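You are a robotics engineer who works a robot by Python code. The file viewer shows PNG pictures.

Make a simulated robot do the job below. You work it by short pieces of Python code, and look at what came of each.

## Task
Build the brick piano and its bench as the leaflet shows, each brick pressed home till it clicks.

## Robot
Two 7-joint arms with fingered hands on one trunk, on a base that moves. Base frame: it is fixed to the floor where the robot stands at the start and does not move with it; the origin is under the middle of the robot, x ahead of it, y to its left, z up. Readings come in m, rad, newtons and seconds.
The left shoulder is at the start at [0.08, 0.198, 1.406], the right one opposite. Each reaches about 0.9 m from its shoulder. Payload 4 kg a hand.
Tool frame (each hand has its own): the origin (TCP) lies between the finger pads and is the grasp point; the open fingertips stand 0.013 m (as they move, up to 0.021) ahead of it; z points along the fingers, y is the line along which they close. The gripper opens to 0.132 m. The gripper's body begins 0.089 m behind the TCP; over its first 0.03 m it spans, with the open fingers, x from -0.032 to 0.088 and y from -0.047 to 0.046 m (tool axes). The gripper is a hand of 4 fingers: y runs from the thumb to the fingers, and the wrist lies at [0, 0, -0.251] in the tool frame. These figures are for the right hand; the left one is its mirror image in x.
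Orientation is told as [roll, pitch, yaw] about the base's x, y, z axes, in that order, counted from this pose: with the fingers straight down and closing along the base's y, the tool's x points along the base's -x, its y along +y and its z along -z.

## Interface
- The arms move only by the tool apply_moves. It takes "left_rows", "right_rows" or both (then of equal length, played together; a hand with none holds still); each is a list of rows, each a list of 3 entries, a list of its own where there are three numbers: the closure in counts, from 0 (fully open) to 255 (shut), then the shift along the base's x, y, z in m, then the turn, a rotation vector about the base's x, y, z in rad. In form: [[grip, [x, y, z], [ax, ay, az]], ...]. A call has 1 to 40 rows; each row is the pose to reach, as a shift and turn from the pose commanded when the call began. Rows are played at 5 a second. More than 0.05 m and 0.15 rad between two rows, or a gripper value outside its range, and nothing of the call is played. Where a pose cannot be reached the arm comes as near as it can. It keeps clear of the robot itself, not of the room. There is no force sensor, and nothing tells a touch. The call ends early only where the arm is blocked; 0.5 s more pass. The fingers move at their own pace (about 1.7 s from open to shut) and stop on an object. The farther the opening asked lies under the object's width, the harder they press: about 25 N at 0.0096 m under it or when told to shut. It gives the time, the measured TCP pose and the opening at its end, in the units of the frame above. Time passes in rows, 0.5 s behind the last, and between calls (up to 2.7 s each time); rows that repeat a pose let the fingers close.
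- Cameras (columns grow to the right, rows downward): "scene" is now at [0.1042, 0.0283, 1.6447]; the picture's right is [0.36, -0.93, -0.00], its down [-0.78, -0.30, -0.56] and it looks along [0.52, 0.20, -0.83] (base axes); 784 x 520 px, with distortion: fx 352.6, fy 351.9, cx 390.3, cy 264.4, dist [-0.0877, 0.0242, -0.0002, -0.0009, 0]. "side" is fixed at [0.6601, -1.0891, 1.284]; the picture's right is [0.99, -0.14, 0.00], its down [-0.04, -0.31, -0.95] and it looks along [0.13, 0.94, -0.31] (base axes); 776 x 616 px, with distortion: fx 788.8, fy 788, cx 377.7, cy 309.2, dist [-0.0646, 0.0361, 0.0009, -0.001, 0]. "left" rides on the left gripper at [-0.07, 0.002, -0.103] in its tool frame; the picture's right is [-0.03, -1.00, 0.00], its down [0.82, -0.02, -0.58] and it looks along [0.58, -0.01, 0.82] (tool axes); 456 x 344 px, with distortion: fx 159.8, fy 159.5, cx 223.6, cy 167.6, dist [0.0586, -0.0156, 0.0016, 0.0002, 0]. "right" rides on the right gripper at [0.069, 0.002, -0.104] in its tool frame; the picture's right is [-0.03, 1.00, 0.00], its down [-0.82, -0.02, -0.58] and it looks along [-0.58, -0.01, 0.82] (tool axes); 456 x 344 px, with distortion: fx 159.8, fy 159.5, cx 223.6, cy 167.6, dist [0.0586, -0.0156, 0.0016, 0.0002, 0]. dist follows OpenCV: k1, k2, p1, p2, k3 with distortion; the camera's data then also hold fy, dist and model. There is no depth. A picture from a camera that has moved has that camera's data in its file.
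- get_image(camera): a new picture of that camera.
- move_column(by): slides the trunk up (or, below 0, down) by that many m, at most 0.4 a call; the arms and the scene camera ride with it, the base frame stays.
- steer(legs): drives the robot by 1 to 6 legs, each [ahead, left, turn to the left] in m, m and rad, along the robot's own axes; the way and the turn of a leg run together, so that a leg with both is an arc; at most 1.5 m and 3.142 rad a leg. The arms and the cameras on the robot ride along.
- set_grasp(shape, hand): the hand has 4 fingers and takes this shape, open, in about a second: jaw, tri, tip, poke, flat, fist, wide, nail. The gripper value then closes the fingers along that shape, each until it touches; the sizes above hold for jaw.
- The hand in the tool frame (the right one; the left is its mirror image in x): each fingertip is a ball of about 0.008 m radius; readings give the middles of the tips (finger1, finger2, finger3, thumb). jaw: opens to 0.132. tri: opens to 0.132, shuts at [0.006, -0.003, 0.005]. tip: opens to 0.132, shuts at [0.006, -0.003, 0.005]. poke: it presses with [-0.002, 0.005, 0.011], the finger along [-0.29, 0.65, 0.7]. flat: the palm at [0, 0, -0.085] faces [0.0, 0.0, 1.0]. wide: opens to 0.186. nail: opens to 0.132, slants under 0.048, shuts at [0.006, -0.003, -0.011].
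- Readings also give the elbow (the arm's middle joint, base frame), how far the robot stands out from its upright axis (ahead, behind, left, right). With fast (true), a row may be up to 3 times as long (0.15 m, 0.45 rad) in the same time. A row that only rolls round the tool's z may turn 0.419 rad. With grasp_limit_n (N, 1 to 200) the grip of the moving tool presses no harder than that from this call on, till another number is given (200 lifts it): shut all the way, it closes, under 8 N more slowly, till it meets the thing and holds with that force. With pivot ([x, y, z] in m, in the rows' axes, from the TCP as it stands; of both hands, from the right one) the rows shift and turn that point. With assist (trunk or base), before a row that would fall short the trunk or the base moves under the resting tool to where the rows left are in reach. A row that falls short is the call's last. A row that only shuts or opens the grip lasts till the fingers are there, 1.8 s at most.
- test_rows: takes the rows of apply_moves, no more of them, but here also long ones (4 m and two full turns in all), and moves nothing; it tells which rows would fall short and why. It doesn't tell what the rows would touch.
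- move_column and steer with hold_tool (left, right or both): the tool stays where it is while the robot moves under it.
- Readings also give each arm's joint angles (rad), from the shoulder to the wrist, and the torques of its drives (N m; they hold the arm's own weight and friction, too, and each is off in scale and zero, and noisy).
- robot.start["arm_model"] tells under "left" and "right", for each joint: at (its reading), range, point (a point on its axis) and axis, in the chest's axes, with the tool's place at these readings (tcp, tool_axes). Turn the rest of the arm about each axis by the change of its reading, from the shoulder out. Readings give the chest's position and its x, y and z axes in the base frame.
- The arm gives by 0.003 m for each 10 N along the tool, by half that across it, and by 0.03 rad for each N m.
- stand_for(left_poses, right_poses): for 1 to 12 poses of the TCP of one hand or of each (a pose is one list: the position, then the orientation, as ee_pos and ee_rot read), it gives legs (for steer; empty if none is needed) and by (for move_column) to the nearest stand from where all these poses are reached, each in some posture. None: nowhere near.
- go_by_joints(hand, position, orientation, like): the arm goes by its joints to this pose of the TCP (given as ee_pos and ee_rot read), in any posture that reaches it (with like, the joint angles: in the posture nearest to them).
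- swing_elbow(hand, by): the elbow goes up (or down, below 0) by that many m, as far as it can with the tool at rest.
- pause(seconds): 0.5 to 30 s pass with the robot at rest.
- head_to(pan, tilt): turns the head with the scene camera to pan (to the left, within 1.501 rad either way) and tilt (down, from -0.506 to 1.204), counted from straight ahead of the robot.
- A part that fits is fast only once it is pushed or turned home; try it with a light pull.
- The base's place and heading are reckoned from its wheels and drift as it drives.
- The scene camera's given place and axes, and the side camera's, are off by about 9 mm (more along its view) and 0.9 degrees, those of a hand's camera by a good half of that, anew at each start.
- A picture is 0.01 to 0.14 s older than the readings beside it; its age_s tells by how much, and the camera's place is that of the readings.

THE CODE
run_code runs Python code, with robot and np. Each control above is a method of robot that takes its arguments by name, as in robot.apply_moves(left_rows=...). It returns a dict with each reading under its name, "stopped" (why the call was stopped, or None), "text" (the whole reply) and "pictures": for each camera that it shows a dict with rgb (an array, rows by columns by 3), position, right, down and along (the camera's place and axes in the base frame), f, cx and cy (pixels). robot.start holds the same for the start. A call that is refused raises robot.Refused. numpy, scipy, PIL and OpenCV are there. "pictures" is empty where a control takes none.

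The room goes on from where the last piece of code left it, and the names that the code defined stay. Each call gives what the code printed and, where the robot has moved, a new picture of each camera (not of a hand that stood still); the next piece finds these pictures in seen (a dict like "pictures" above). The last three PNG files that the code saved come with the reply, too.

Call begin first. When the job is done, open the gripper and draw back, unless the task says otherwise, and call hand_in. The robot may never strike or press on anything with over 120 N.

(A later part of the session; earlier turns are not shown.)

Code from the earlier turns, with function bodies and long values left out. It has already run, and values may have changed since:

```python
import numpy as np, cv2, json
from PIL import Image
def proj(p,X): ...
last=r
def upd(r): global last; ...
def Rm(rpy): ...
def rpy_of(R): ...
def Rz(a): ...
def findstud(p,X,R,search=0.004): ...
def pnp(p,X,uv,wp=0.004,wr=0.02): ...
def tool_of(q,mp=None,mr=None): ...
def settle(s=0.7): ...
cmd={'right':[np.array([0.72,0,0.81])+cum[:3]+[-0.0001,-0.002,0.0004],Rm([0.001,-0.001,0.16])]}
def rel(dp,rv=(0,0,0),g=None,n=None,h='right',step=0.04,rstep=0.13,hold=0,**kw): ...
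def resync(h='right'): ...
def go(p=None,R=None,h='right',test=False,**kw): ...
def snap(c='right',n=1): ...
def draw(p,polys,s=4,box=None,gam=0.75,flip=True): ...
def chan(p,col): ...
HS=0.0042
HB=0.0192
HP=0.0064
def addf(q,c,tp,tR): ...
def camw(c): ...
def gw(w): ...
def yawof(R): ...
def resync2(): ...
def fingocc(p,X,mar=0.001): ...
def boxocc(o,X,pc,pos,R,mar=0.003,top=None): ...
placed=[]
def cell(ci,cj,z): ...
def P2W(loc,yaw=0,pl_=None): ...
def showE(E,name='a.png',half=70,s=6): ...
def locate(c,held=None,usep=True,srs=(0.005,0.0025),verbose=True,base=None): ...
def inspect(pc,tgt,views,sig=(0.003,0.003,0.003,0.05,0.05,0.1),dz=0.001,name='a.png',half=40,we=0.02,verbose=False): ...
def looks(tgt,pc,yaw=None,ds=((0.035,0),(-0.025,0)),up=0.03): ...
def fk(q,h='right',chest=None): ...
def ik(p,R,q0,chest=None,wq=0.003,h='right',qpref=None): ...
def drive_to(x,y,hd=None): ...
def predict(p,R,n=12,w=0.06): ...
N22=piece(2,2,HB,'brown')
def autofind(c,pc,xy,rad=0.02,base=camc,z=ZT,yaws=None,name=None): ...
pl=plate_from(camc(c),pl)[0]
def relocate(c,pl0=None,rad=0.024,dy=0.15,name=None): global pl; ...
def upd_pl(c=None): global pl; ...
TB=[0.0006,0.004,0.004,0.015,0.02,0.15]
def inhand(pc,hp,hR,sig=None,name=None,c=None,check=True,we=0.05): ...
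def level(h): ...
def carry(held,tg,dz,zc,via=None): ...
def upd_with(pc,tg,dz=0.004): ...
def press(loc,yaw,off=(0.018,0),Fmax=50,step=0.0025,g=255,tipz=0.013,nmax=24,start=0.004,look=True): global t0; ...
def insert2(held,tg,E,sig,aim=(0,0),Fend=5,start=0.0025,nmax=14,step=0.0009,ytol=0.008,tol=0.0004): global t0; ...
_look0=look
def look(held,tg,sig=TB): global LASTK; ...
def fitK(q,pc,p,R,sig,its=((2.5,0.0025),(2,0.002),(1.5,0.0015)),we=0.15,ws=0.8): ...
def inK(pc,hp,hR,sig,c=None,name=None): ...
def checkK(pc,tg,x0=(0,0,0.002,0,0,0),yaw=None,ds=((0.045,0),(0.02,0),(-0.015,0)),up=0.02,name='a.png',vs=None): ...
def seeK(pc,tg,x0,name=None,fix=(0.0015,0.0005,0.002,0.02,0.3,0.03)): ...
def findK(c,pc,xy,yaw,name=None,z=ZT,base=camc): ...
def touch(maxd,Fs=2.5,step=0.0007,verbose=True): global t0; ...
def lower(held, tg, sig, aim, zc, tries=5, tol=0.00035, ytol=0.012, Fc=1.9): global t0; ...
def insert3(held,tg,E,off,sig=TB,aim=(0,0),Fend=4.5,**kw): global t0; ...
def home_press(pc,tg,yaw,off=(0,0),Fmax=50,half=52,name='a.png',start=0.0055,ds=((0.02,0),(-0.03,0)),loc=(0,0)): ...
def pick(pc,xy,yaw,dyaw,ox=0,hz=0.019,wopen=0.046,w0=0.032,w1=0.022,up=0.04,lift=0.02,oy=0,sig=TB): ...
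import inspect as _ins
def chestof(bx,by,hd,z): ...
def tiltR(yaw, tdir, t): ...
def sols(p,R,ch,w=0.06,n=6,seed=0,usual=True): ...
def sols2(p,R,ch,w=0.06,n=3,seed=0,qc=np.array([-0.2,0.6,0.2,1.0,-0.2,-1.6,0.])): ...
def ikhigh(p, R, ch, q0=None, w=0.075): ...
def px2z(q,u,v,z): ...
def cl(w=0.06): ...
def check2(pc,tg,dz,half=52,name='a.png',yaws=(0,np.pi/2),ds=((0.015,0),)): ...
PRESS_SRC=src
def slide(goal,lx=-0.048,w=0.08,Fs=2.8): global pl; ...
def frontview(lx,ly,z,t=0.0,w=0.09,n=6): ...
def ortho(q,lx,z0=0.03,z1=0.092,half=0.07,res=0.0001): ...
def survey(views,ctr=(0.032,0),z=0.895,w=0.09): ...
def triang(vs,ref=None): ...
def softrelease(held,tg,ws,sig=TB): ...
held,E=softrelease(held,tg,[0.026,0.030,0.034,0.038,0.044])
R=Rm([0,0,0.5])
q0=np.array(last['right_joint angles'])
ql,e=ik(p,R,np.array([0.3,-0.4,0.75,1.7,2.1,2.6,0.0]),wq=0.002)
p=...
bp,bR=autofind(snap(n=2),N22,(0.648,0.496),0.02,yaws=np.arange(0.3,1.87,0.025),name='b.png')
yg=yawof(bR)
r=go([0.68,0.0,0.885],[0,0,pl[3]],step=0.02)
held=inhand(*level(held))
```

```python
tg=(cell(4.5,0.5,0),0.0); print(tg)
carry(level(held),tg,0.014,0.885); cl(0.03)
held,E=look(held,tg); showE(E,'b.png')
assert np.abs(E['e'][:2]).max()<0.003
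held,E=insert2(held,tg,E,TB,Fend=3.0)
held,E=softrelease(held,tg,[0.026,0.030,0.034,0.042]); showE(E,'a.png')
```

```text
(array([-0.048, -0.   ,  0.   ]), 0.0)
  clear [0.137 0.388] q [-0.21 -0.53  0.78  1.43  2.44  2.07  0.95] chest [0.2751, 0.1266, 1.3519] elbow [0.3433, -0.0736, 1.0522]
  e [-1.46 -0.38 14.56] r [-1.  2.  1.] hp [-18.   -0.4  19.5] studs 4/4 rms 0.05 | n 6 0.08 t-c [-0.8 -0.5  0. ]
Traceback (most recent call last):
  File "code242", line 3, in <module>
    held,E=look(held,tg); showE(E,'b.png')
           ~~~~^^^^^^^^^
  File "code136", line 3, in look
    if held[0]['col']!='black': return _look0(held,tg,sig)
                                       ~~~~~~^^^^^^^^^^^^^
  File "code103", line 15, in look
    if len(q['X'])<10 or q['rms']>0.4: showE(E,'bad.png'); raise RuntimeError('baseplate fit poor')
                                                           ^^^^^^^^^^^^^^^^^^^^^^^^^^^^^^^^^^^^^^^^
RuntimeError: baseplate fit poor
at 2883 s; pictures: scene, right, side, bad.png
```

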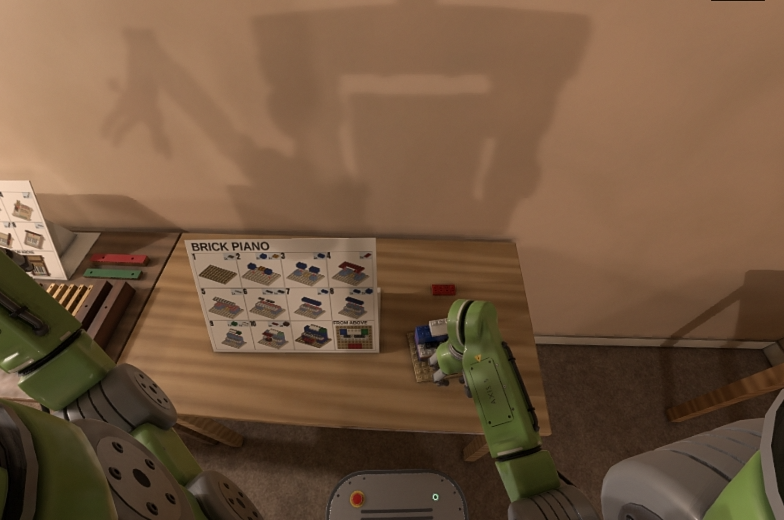

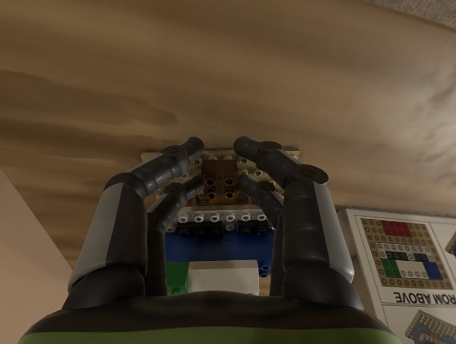

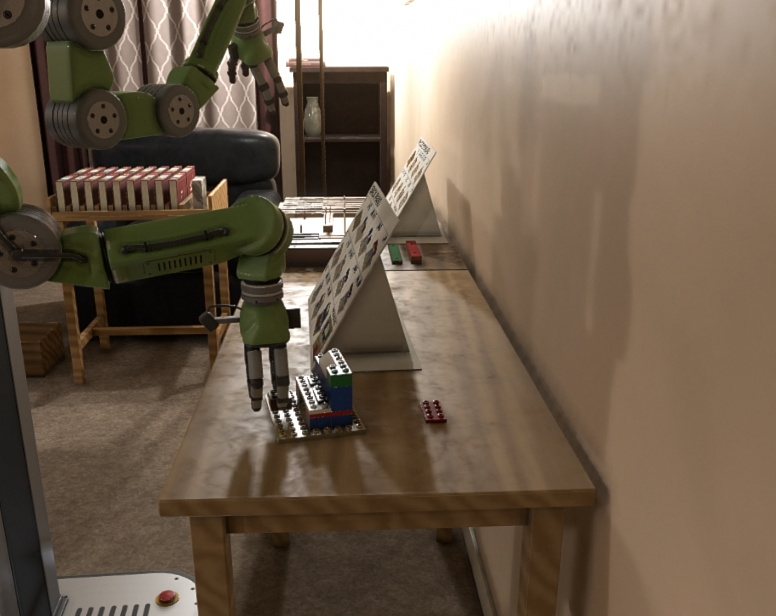

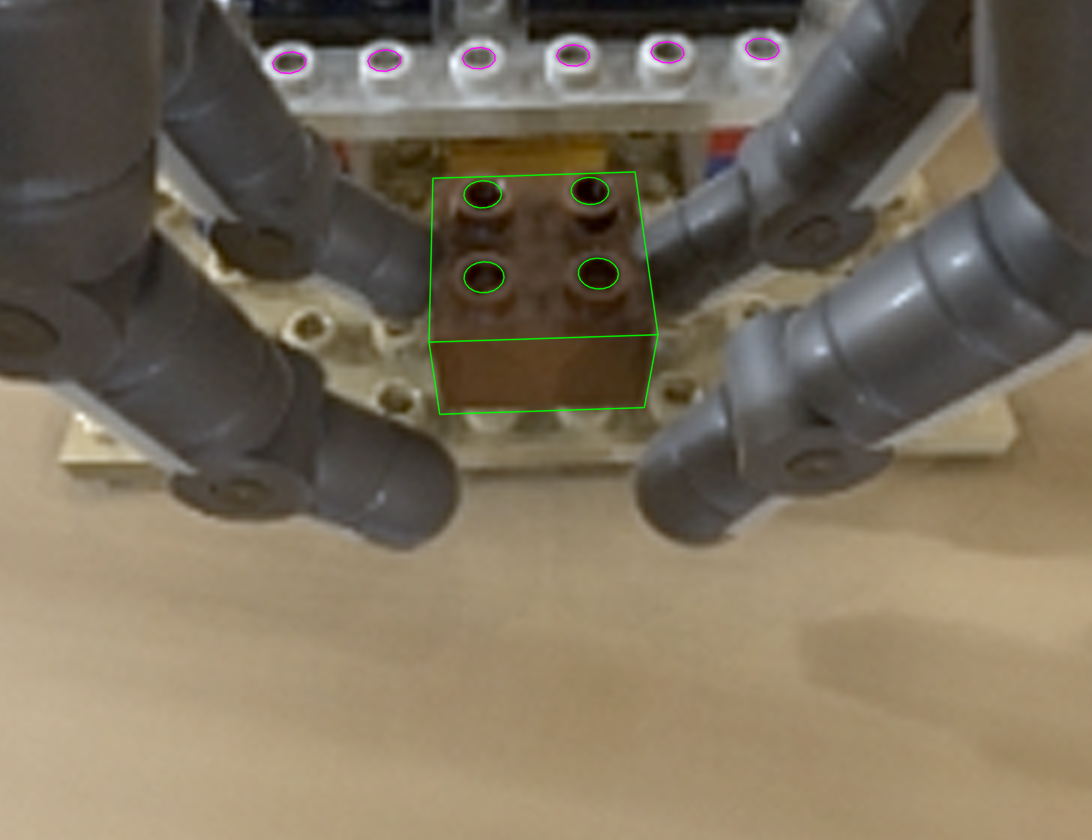

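```python
LOCM=0.005; GRAZE=0.55; NMIN=10
LOC_SRC=_ins.getsource(locate).replace("fingocc(q,W,0.005)","fingocc(q,W,LOCM)").replace("<0.55","<GRAZE"); exec(LOC_SRC,globals())
LOOK_SRC=_ins.getsource(_look0).replace("def look(","def _look0(").replace("<10 or","<NMIN or"); exec(LOOK_SRC,globals())
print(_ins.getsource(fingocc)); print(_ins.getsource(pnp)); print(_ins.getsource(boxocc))
NMIN=6
for LOCM in (0.002,0.0,-0.002):
    held,E=look(held,tg); showE(E,'m%d.png'%int(LOCM*1000+2))
```

```text
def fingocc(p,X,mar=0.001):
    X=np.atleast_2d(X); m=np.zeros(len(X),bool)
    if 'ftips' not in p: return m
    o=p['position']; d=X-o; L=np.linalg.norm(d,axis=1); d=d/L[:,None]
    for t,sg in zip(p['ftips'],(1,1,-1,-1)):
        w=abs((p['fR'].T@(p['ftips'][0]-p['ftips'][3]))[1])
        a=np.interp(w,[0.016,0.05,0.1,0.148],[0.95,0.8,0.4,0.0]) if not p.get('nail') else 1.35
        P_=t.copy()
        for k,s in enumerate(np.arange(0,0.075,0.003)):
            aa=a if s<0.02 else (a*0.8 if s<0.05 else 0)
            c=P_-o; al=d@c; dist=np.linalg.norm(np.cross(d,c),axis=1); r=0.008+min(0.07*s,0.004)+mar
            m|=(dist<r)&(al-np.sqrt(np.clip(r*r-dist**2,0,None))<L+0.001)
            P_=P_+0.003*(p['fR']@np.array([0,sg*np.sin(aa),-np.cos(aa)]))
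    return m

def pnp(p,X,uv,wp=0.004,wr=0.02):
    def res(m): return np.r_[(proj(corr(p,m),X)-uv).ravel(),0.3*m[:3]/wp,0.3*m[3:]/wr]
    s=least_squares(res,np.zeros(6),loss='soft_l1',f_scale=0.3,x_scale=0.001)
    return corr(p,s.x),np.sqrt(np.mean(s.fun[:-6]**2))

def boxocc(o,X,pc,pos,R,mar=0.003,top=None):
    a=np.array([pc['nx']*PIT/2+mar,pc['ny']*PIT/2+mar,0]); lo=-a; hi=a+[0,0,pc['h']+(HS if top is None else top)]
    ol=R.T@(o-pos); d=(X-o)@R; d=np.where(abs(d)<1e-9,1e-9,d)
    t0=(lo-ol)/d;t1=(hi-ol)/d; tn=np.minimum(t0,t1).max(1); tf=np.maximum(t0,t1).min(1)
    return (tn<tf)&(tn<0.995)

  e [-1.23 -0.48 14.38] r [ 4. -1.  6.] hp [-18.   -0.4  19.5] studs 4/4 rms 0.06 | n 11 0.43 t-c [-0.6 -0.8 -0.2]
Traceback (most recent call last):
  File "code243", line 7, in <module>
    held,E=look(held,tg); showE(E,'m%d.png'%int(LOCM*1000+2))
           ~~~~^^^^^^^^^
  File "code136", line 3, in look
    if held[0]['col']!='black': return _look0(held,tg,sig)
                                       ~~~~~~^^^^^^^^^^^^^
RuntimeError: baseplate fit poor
at 2883 s; pictures: bad.png
```

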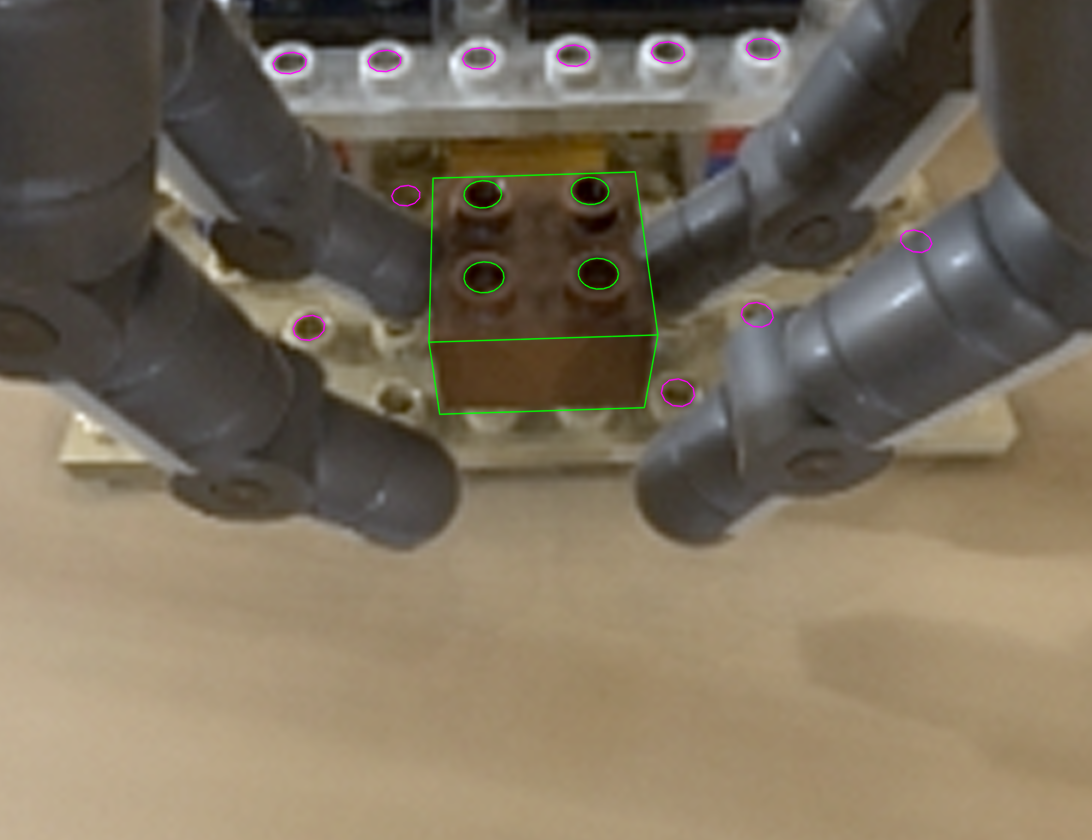

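```python
LOCM=0.005; WL=[]
if '_locate1' not in globals(): _locate1=locate
def locate(c,held=None,usep=True,srs=(0.005,0.0025),verbose=True,base=None):
    q=_locate1(c,held,usep,srs,verbose and not WL,base)
    if not WL: return q
    q0=(base or camw)(c); X=list(q['X']); U=list(q['U']); R=Rz(pl[3]); n0=len(X)
    for l,col in WL:
        w=P2W(np.array(l,float))[0]
        if len(X) and np.min(np.linalg.norm(np.array(X)-w,axis=1))<0.002: continue
        f=findstud(chan(q,col),w,R,0.002)
        if f and f[1]>0.2: X.append(w); U.append(f[0])
    X=np.array(X); U=np.array(U)
    while True:
        q,e=pnp(q0,X,U,0.004,0.006); r=np.linalg.norm(proj(q,X)-U,axis=1)
        if r.max()<0.45 or len(X)<=6: break
        k=np.argmax(r); X=np.delete(X,k,0); U=np.delete(U,k,0)
    tp,tR=tool_of(q); addf(q,c,tp,tR); q['X']=X; q['U']=U; q['rms']=e
    return q
WL=[(cell(3,0,HS),'tan'),(cell(6,0,HS),'tan'),(cell(2,1,HS),'tan')]+[(cell(i,3,HB+2*HP+HS),'white') for i in range(2,8)]
print(P2W(cell(3,0,HS))[0],pl)
NMIN=7; held,E=look(held,tg); showE(E,'b.png')
assert np.abs(E['e'][:2]).max()<0.003
held,E=insert2(held,tg,E,TB,Fend=3.0); showE(E,'a.png')
```

```text
[0.6546 0.0167 0.7708] [0.7133 0.0006 0.7708 0.1376]
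  e [-1.48 -0.36 14.63] r [-1.  1.  1.] hp [-18.   -0.4  19.5] studs 4/4 rms 0.06 | n 9 0.11 t-c [-0.8 -0.5  0.1]
  e [0.75 0.16 6.51] r [3. 5. 1.] hp [-18.   -0.3  19.6] studs 4/4 rms 0.05 | n 8 0.1 t-c [-0.1 -0.3 -0. ]
  e [0.8  0.16 6.56] r [3. 5. 1.] hp [-18.   -0.3  19.6] studs 4/4 rms 0.05 | n 8 0.09 t-c [ 0.4 -0.2 -0.1]
  e [-0.46  0.06  7.19] r [2. 6. 0.] hp [-18.   -0.4  19.6] studs 4/4 rms 0.05 | n 8 0.11 t-c [-0.3 -0.3  0.4]
   F -0.1  e [-0.59 -0.14  6.64] r [ 2.  6. -0.] hp [-18.   -0.3  19.6] studs 4/4 rms 0.06 | n 8 0.1 t-c [-0.7 -0.5  0.8]
   F  0.3  e [ 0.04 -0.55  5.26] r [3. 5. 1.] hp [-18.   -0.4  19.5] studs 4/4 rms 0.06 | n 8 0.06 t-c [-0.3 -0.9  0.3]
   F  0.2  e [-0.55 -0.64  4.76] r [ 2.  8. -7.] hp [-17.8  -0.3  19.4] studs 4/4 rms 0.05 | n 8 0.08 t-c [-0.7 -1.2  0.6]
   F  1.7  e [-0.28 -0.06  3.81] r [-3.  7. 11.] hp [-17.9  -0.4  19.4] studs 4/4 rms 0.04 | n 8 0.06 t-c [-0.8 -1.   0.5]
   F  3.9  e [-0.32  0.01  3.7 ] r [ 1. 14.  5.] hp [-17.8  -0.4  19.2] studs 4/4 rms 0.02 | n 8 0.07 t-c [-0.9 -0.9  1.1]
at 2891 s; pictures: scene, right, side, b.png, a.png
```

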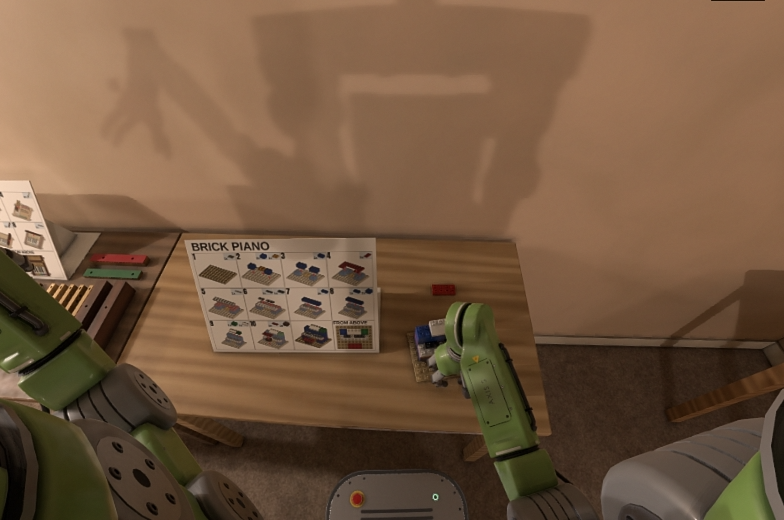

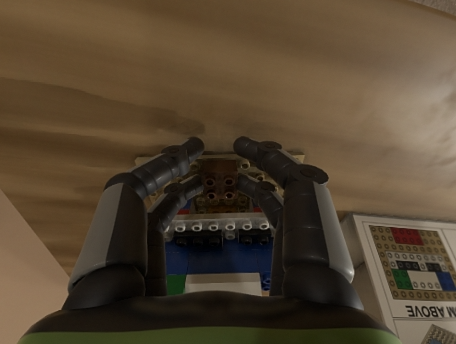

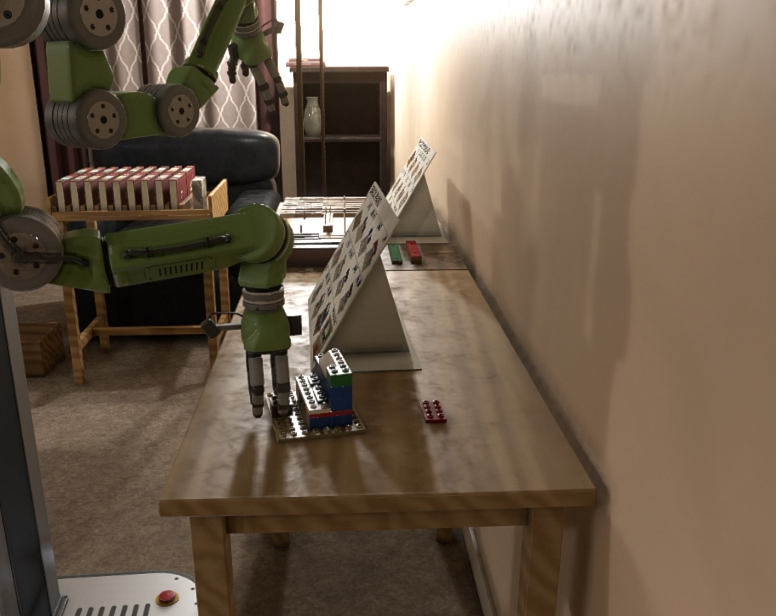

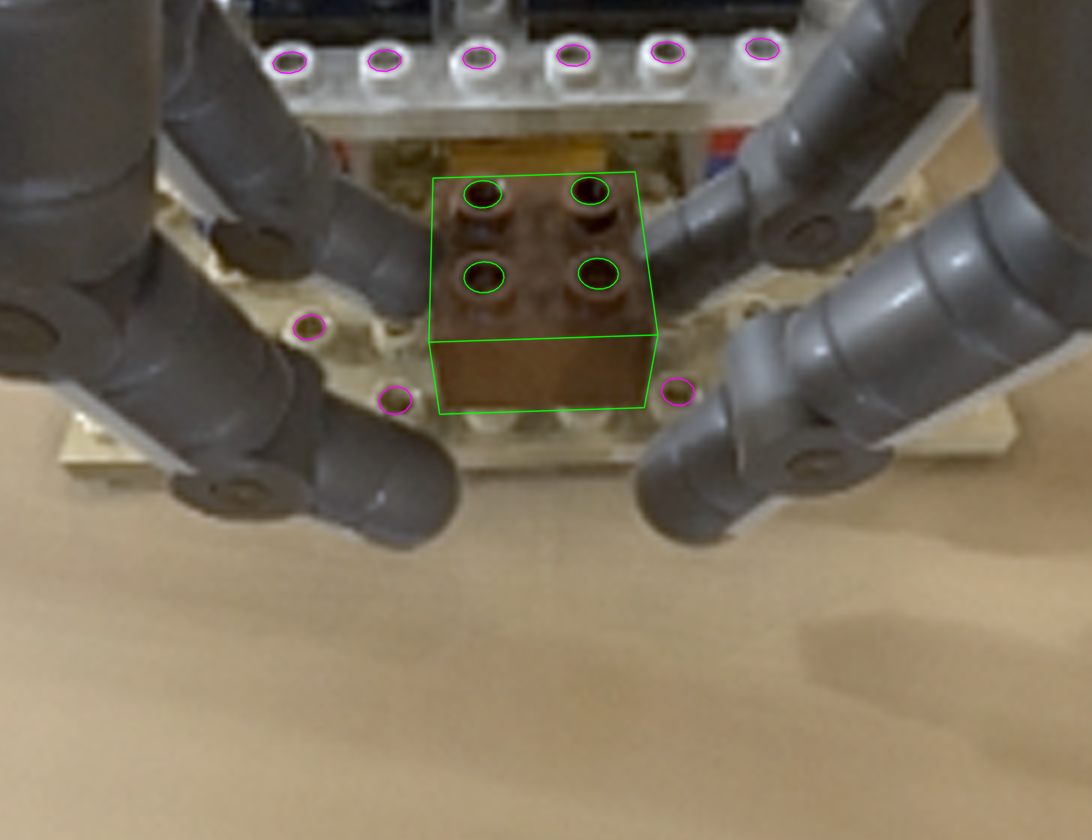

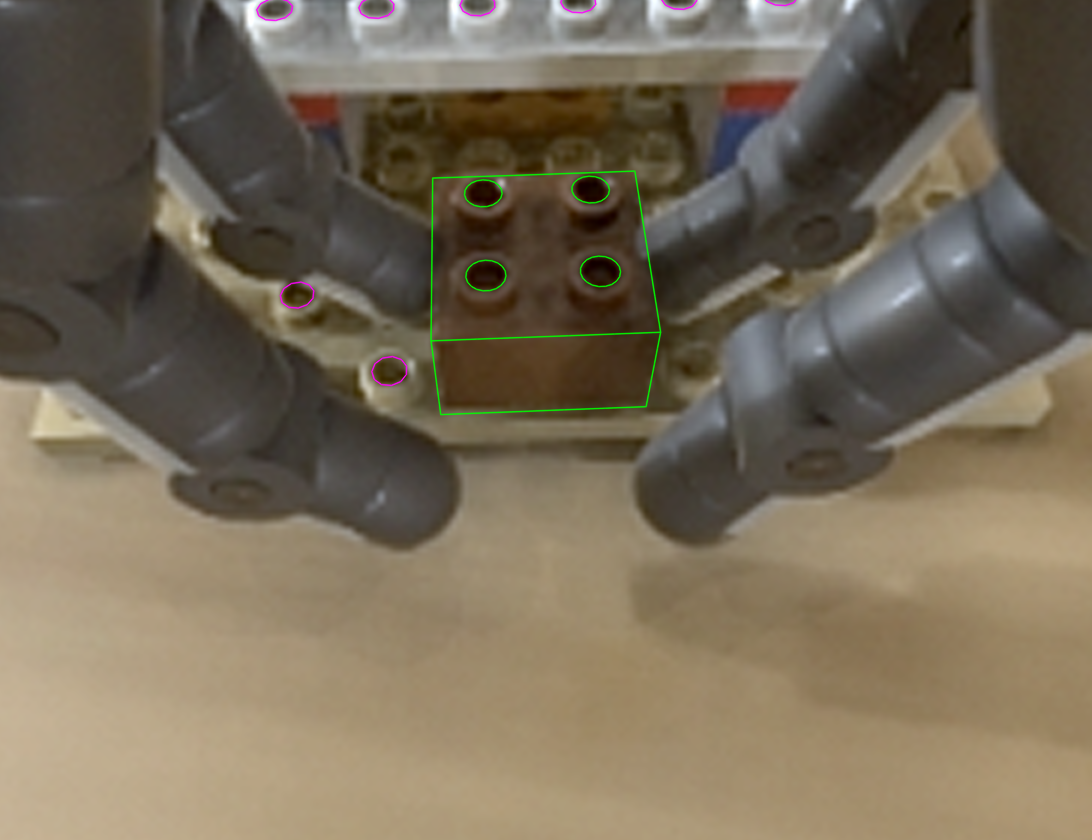

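```python
NMIN=6
for w in [0.026,0.030,0.034,0.042]: rel([0,0,0],g=gw(w),hold=1); settle(0.5)
rel([0,0,0.045],step=0.009); WL=[]; NMIN=10; rel([0,0,0],g=gw(0.07),hold=1); settle(0.5)
def check3(pc,tg,dz,half=40,name='a.png',views=((0,0.0,0.06),(0,0.03,0.095),(np.pi/2,0.02,0.095))):
    idx=[i for i,p in enumerate(placed) if np.allclose(p[1],tg[0])]; keep=[placed.pop(i) for i in idx[::-1]]
    try:
        vs=[]
        for y,dx,up in views:
            zt_=P2W(*tg)[0][2]+pc['h']+up
            if cmd['right'][0][2]<zt_-0.002: go(np.r_[cmd['right'][0][:2],zt_],step=0.02)
            vs+=looks(tg,pc,yaw=pl[3]+y,ds=((dx,0),),up=up)
        return inspect(pc,tg,vs,dz=dz,name=name,half=half)[0]
    finally:
        for i,k in zip(idx,keep[::-1]): placed.insert(i,k)
x=check3(N22,tg,0.0035,name='b.png')
```

```text
INSPECT mm [-0.02  0.66  3.2 ] top [0.07 0.07] mrad [25.1  3.8  1.2] [(53, 4), (49, 4), (38, 4)] 0.044 loc [(28, 0.17), (37, 0.15), (46, 0.17)]
at 2908 s; pictures: scene, right, side, b.png
```

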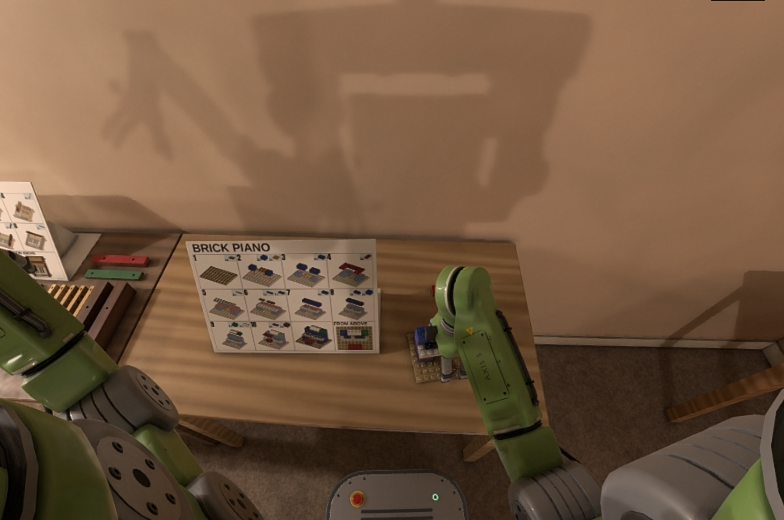

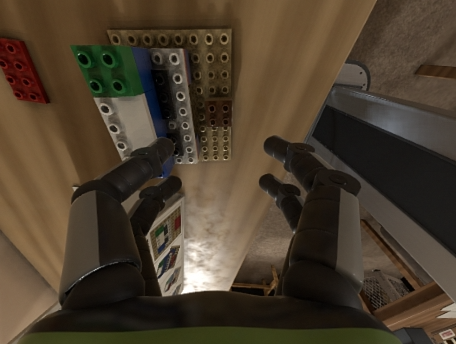

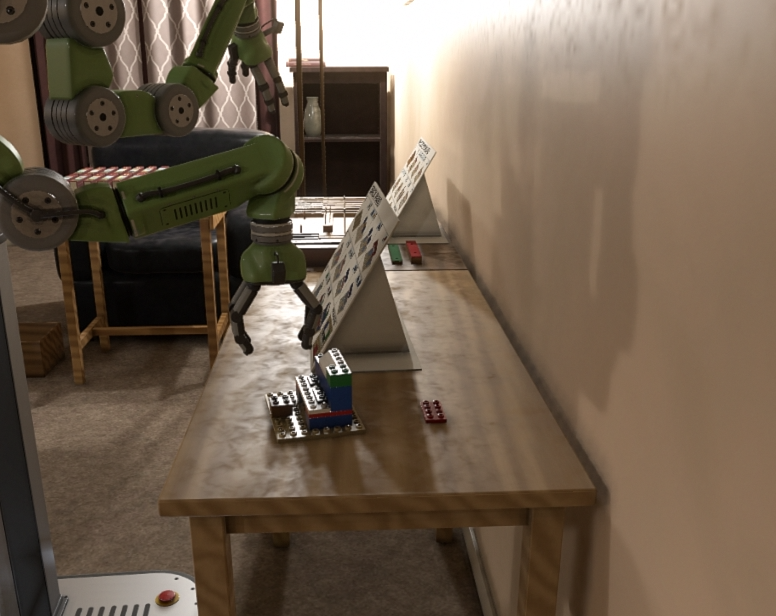

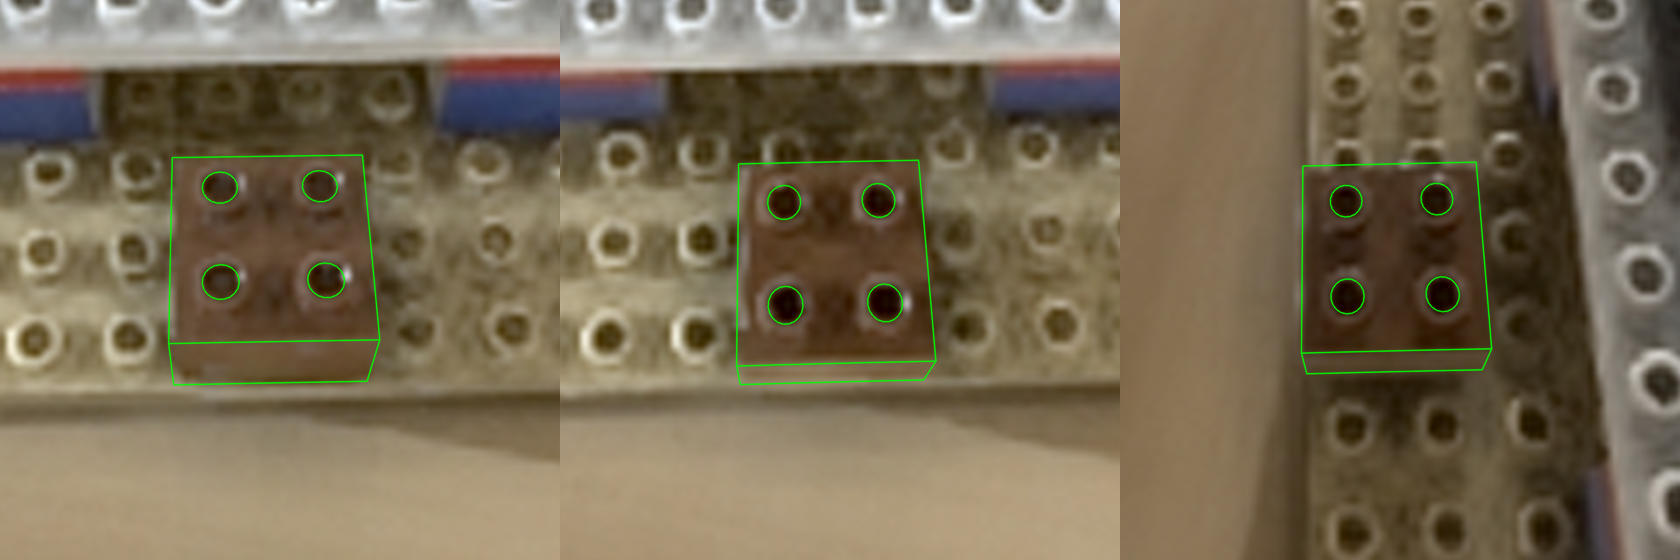

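```python
upd_with(N22,tg,0.0035); placed.append((N22,)+tg)
go(np.r_[P2W(np.array([-0.066,0,0]))[0][:2],0.88],[0,0,pl[3]])
press(tg[0]+[0,0,HB+HS],0,off=(-0.018,0),Fmax=36,start=0.0055); rel([0,0,0.05],step=0.012)
rel([0,0,0.008],g=gw(0.07),hold=1); settle(0.5); upd_pl()
x=check3(N22,tg,0.001)
```

```text
plate shift [0.8 1.8 0. ] -3.1 46 0.17
 press offset [-0.2  1.2 10.1] 3 0.09
Traceback (most recent call last):
  File "code246", line 3, in <module>
    press(tg[0]+[0,0,HB+HS],0,off=(-0.018,0),Fmax=36,start=0.0055); rel([0,0,0.05],step=0.012)
    ~~~~~^^^^^^^^^^^^^^^^^^^^^^^^^^^^^^^^^^^^^^^^^^^^^^^^^^^^^^^^^
RuntimeError: press: poor fix
at 2918 s; pictures: scene, right, side
```

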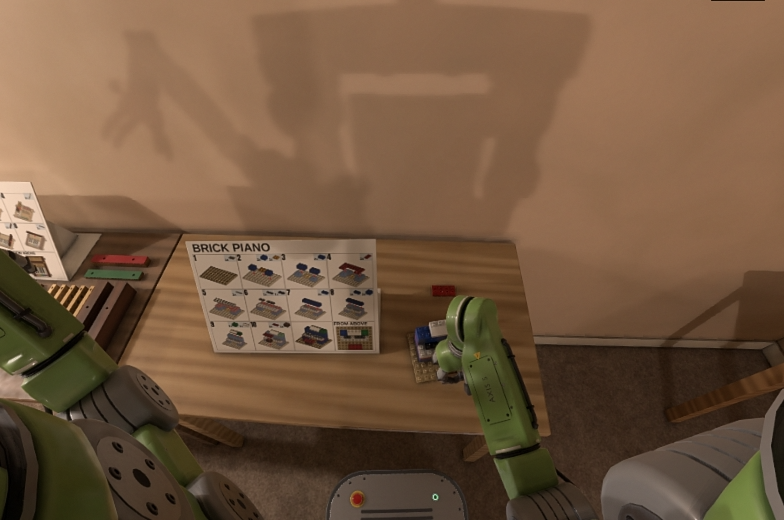

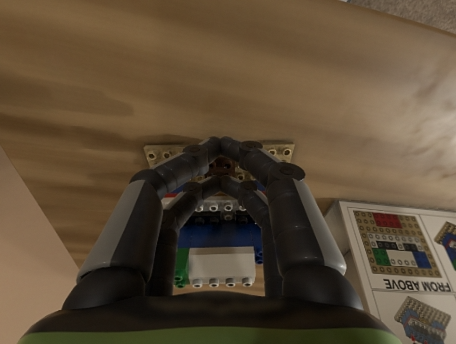

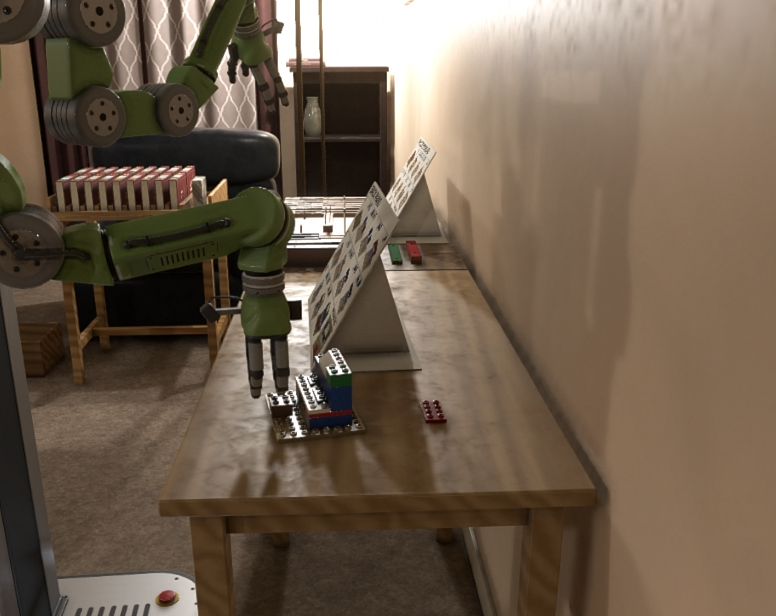

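```python
PRESS_SRC=PRESS_SRC.replace("len(q['X'])<12","len(q['X'])<PMIN"); exec(PRESS_SRC,globals()); PMIN=8
WLP=[(cell(i,0,HS),'tan') for i in (0,1,8,9)]+[(cell(i,3,HB+2*HP+HS),'white') for i in range(3,7)]+[(cell(i,6,4*HB+HP+HS),'white') for i in range(3,7)]
WL=WLP; q=locate(snap(n=2)); print(len(q['X']),q['rms'])
Image.fromarray(draw(q,[(w+0.0028*np.c_[np.cos(np.linspace(0,6.3,12)),np.sin(np.linspace(0,6.3,12)),np.zeros(12)],(255,0,255)) for w in q['X']],3)).save('b.png')
press(tg[0]+[0,0,HB+HS],0,off=(-0.018,0),Fmax=36,start=0.0055); rel([0,0,0.05],step=0.012); WL=[]
rel([0,0,0.008],g=gw(0.07),hold=1); settle(0.5); upd_pl()
x=check3(N22,tg,0.001)
```

```text
10 0.12559938449796054
 press offset [0.6 0.9 9.8] 12 0.11
 GUARD
 (1N 3.5|-0.1,0.2) (2N 1.4|-0.1,0.0) (9N 0.7|0.4,0.1) (14N 0.0|1.2,0.3) (14N 17.3|-26.4,-3.6)
  plate shift [-1.1 -1.1  1.3] -2.5 31 0.43
Traceback (most recent call last):
  File "code247", line 6, in <module>
    rel([0,0,0.008],g=gw(0.07),hold=1); settle(0.5); upd_pl()
                                                     ~~~~~~^^
  File "code98", line 33, in upd_pl
    if len(q['X'])<16 or q['rms']>0.35 or abs(new[2]-pl[2])>0.004: raise RuntimeError('baseplate fit poor')
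                                                                   ^^^^^^^^^^^^^^^^^^^^^^^^^^^^^^^^^^^^^^^^
RuntimeError: baseplate fit poor
at 2929 s; pictures: scene, right, side, b.png
```

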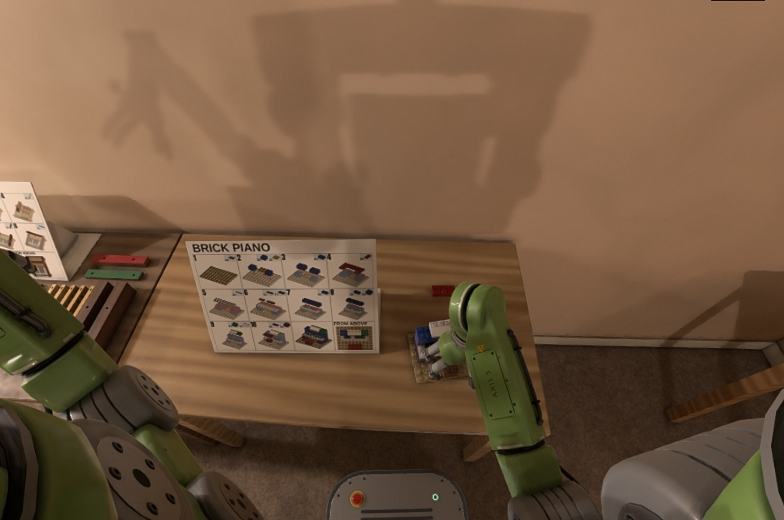

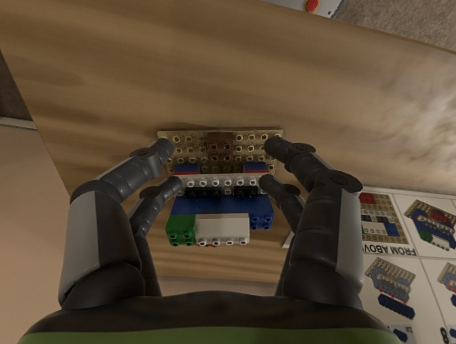

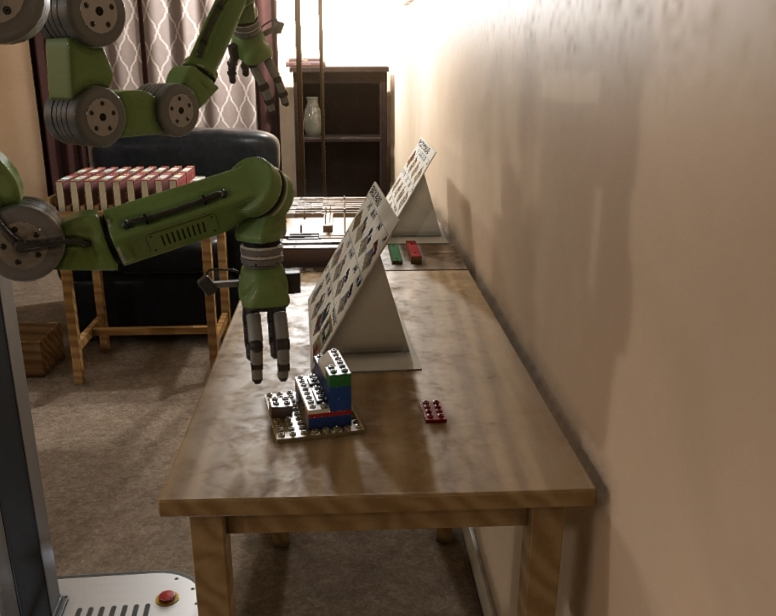

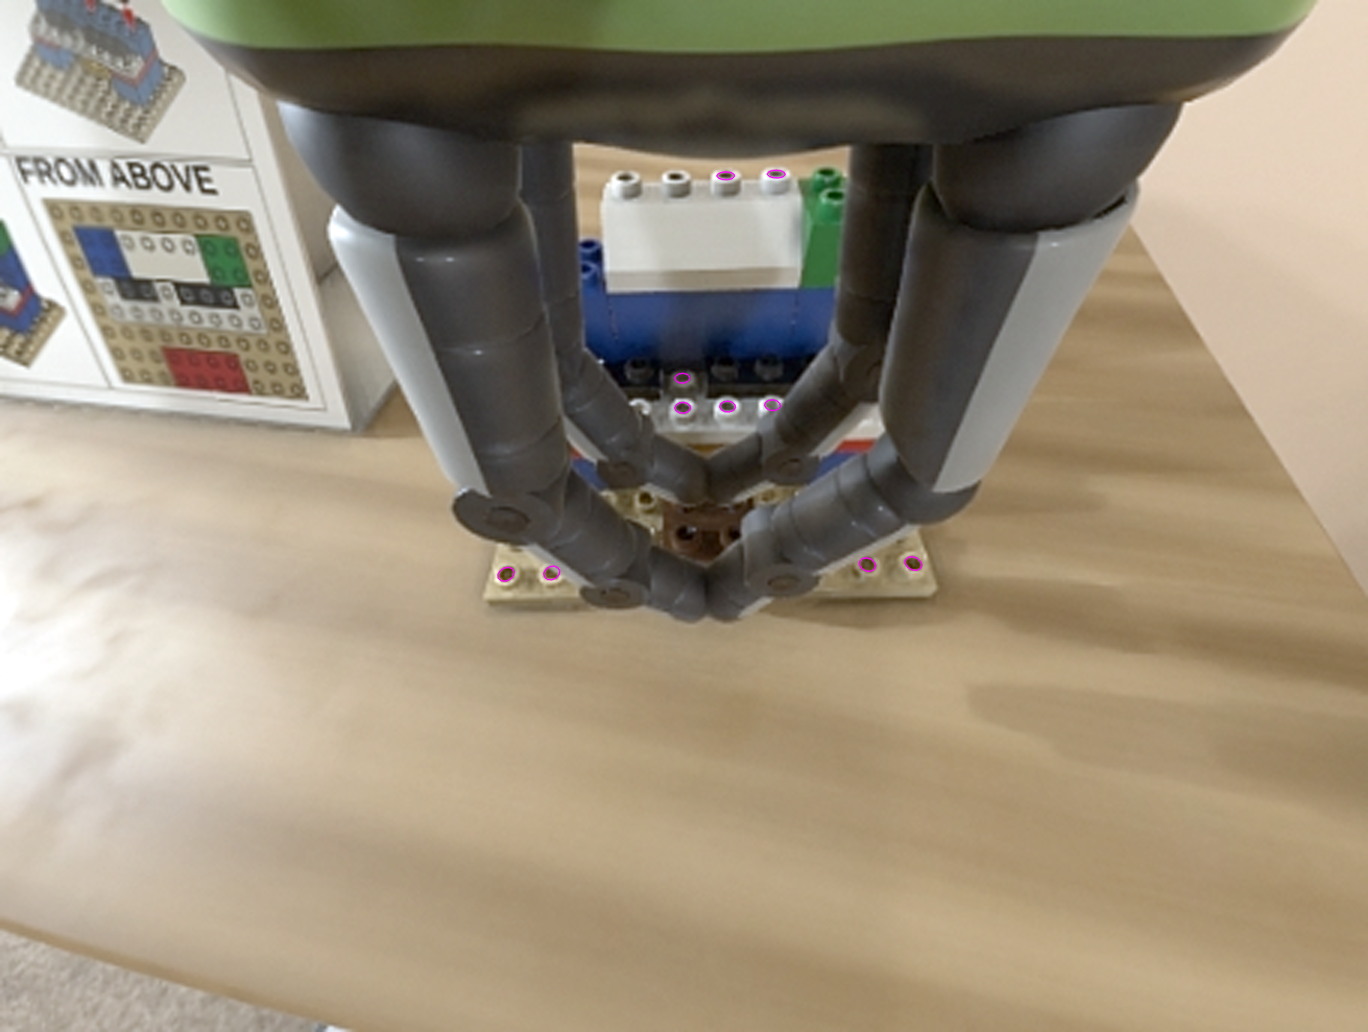

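```python
go(np.r_[P2W(np.array([-0.02,0,0]))[0][:2],0.885],[0,0,pl[3]],step=0.02) if cmd['right'][0][2]>0.88 else (rel([0,0,0.885-cmd['right'][0][2]],step=0.02),go(np.r_[P2W(np.array([-0.02,0,0]))[0][:2],0.885]))
resync2(); relocate(snap(n=2),rad=0.006,dy=0.04); print(pl)
go(np.r_[P2W(np.array([-0.048,0,0]))[0][:2],0.885])
x=check3(N22,tg,0.001)
```

```text
resync [-0.6 -0.8  0. ] [ 3.4  4.5 -3.5]
  relocate score 0.272 [0.7125 0.     0.7708 0.1265]
  plate shift [-0.   0.5  0.8] 2.4 42 0.35
[0.7125 0.0005 0.7708 0.1288]
INSPECT mm [0.42 0.31 1.18] top [1.58 0.1 ] mrad [ 8.7 49.4  1.4] [(52, 4), (45, 4), (37, 4)] 0.064 loc [(26, 0.14), (37, 0.18), (46, 0.16)]
at 2940 s; pictures: scene, right, side, a.png
```

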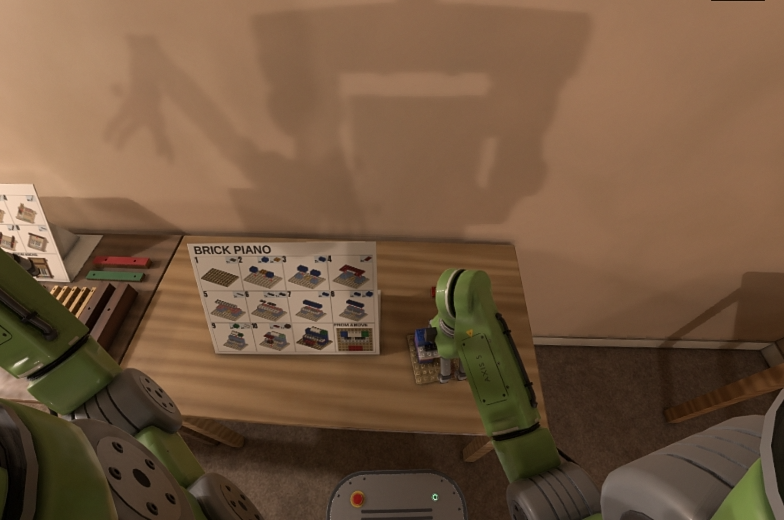

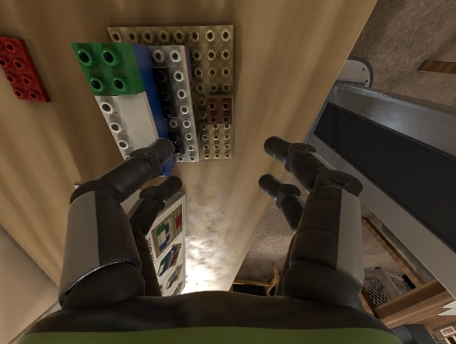

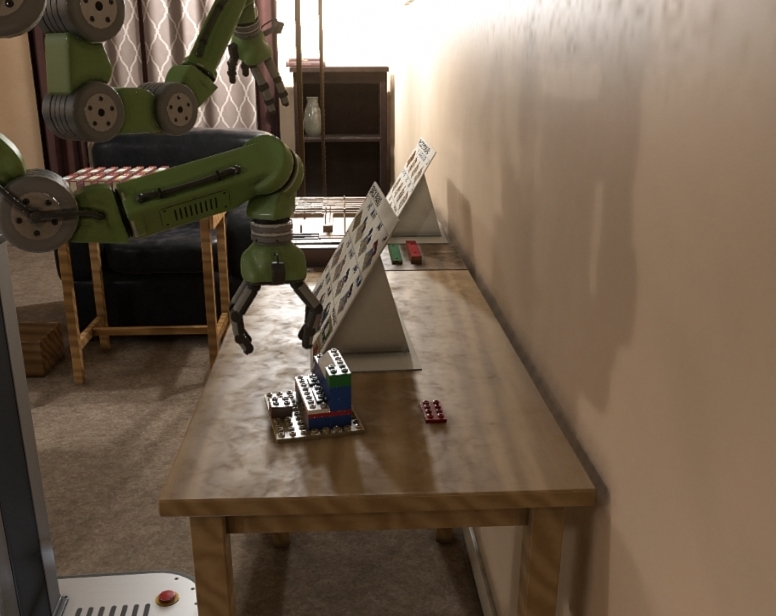

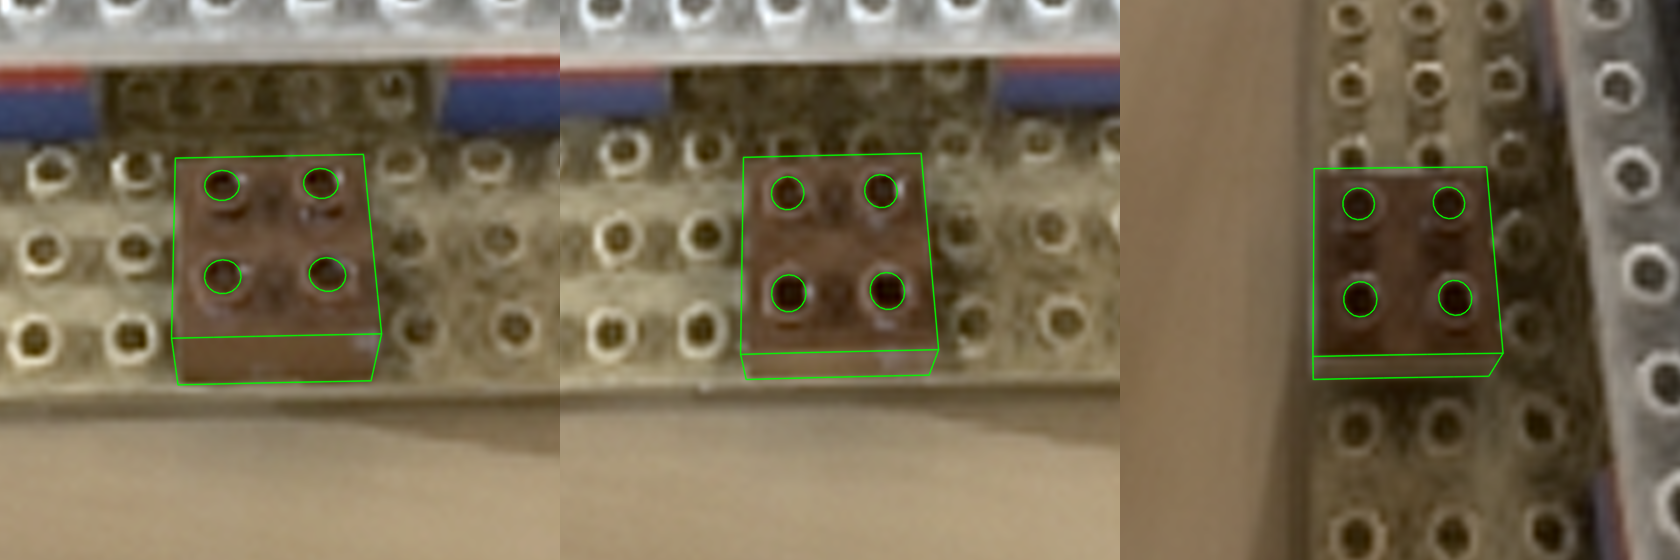

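```python
PRESS_SRC=PRESS_SRC.replace("if e[2]<-4.5 or (Fpk>20 and F<Fpk-10) or np.linalg.norm(e[:2])>3.5:","okv=len(q['X'])>=PMIN-1 and np.linalg.norm(e)<12\n        if (Fpk>15 and F<Fpk-8) or dz>start+0.005+F/2000 or (okv and (e[2]<-4.5 or np.linalg.norm(e[:2])>3.5)):"); exec(PRESS_SRC,globals()); print(PRESS_SRC[-560:])
go(np.r_[P2W(np.array([-0.074,0,0]))[0][:2],0.88],[0,0,pl[3]]); WL=WLP; PMIN=7
press(tg[0]+[-0.007,0,HB+HS],0,off=(-0.018,0),Fmax=28,start=0.0045); rel([0,0,0.022],step=0.012)
press(tg[0]+[-0.001,0,HB+HS],0,off=(-0.018,0),Fmax=36,start=0.003); rel([0,0,0.05],step=0.012); WL=[]
rel([0,0,0.008],g=gw(0.07),hold=1); settle(0.5); upd_with(N22,tg,0.0)
x=check3(N22,tg,0.001)
```

```text
2); settle(0.5); log=[]; dz=0; Fpk=0
    for i in range(nmax):
        rel([0,0,-step]); dz+=step; settle(0.5); F=force()
        c=snap(); q=locate(c,verbose=False); tp,tR=tool_of(q); e=(tp+tR@o-w)*1000; log.append('(%.0fN %.1f|%.1f,%.1f)'%(F,e[2],e[0],e[1]))
        Fpk=max(Fpk,F)
        if F>Fmax or last['stopped']: break
        okv=len(q['X'])>=PMIN-1 and np.linalg.norm(e)<12
        if (Fpk>15 and F<Fpk-8) or dz>start+0.005+F/2000 or (okv and (e[2]<-4.5 or np.linalg.norm(e[:2])>3.5)): print(' GUARD'); break
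    print(' '+' '.join(log)); return dz

 press offset [ 0.7 -0.5 10.3] 11 0.12
 (2N 1.5|0.6,0.3) (6N 1.2|0.4,0.7) (9N -0.5|1.5,1.1) (12N -0.8|0.9,0.9) (18N -1.4|1.5,0.7) (22N -1.8|1.6,0.8) (27N -2.1|1.5,0.9) (35N -2.8|1.7,1.1)
 press offset [ 0.6 -0.2  9. ] 12 0.13
 (0N 1.8|-0.1,-0.1) (1N -0.8|-0.1,-0.2) (5N -2.0|0.3,-0.4) (11N -2.3|0.7,-0.1) (17N -2.4|0.7,-0.1) (22N -2.8|0.8,0.1) (28N -3.0|1.0,0.2) (32N -3.2|1.0,0.3) (36N -3.4|1.0,0.5)
  plate shift [-0.5  0.8  1.5] -2.6 28 0.14
INSPECT mm [ 0.21  0.37 -0.  ] top [0.05 0.05] mrad [13.5 -6.9  2.1] [(51, 4), (45, 4), (40, 4)] 0.044 loc [(28, 0.15), (38, 0.18), (45, 0.17)]
at 2992 s; pictures: scene, side, a.png
```

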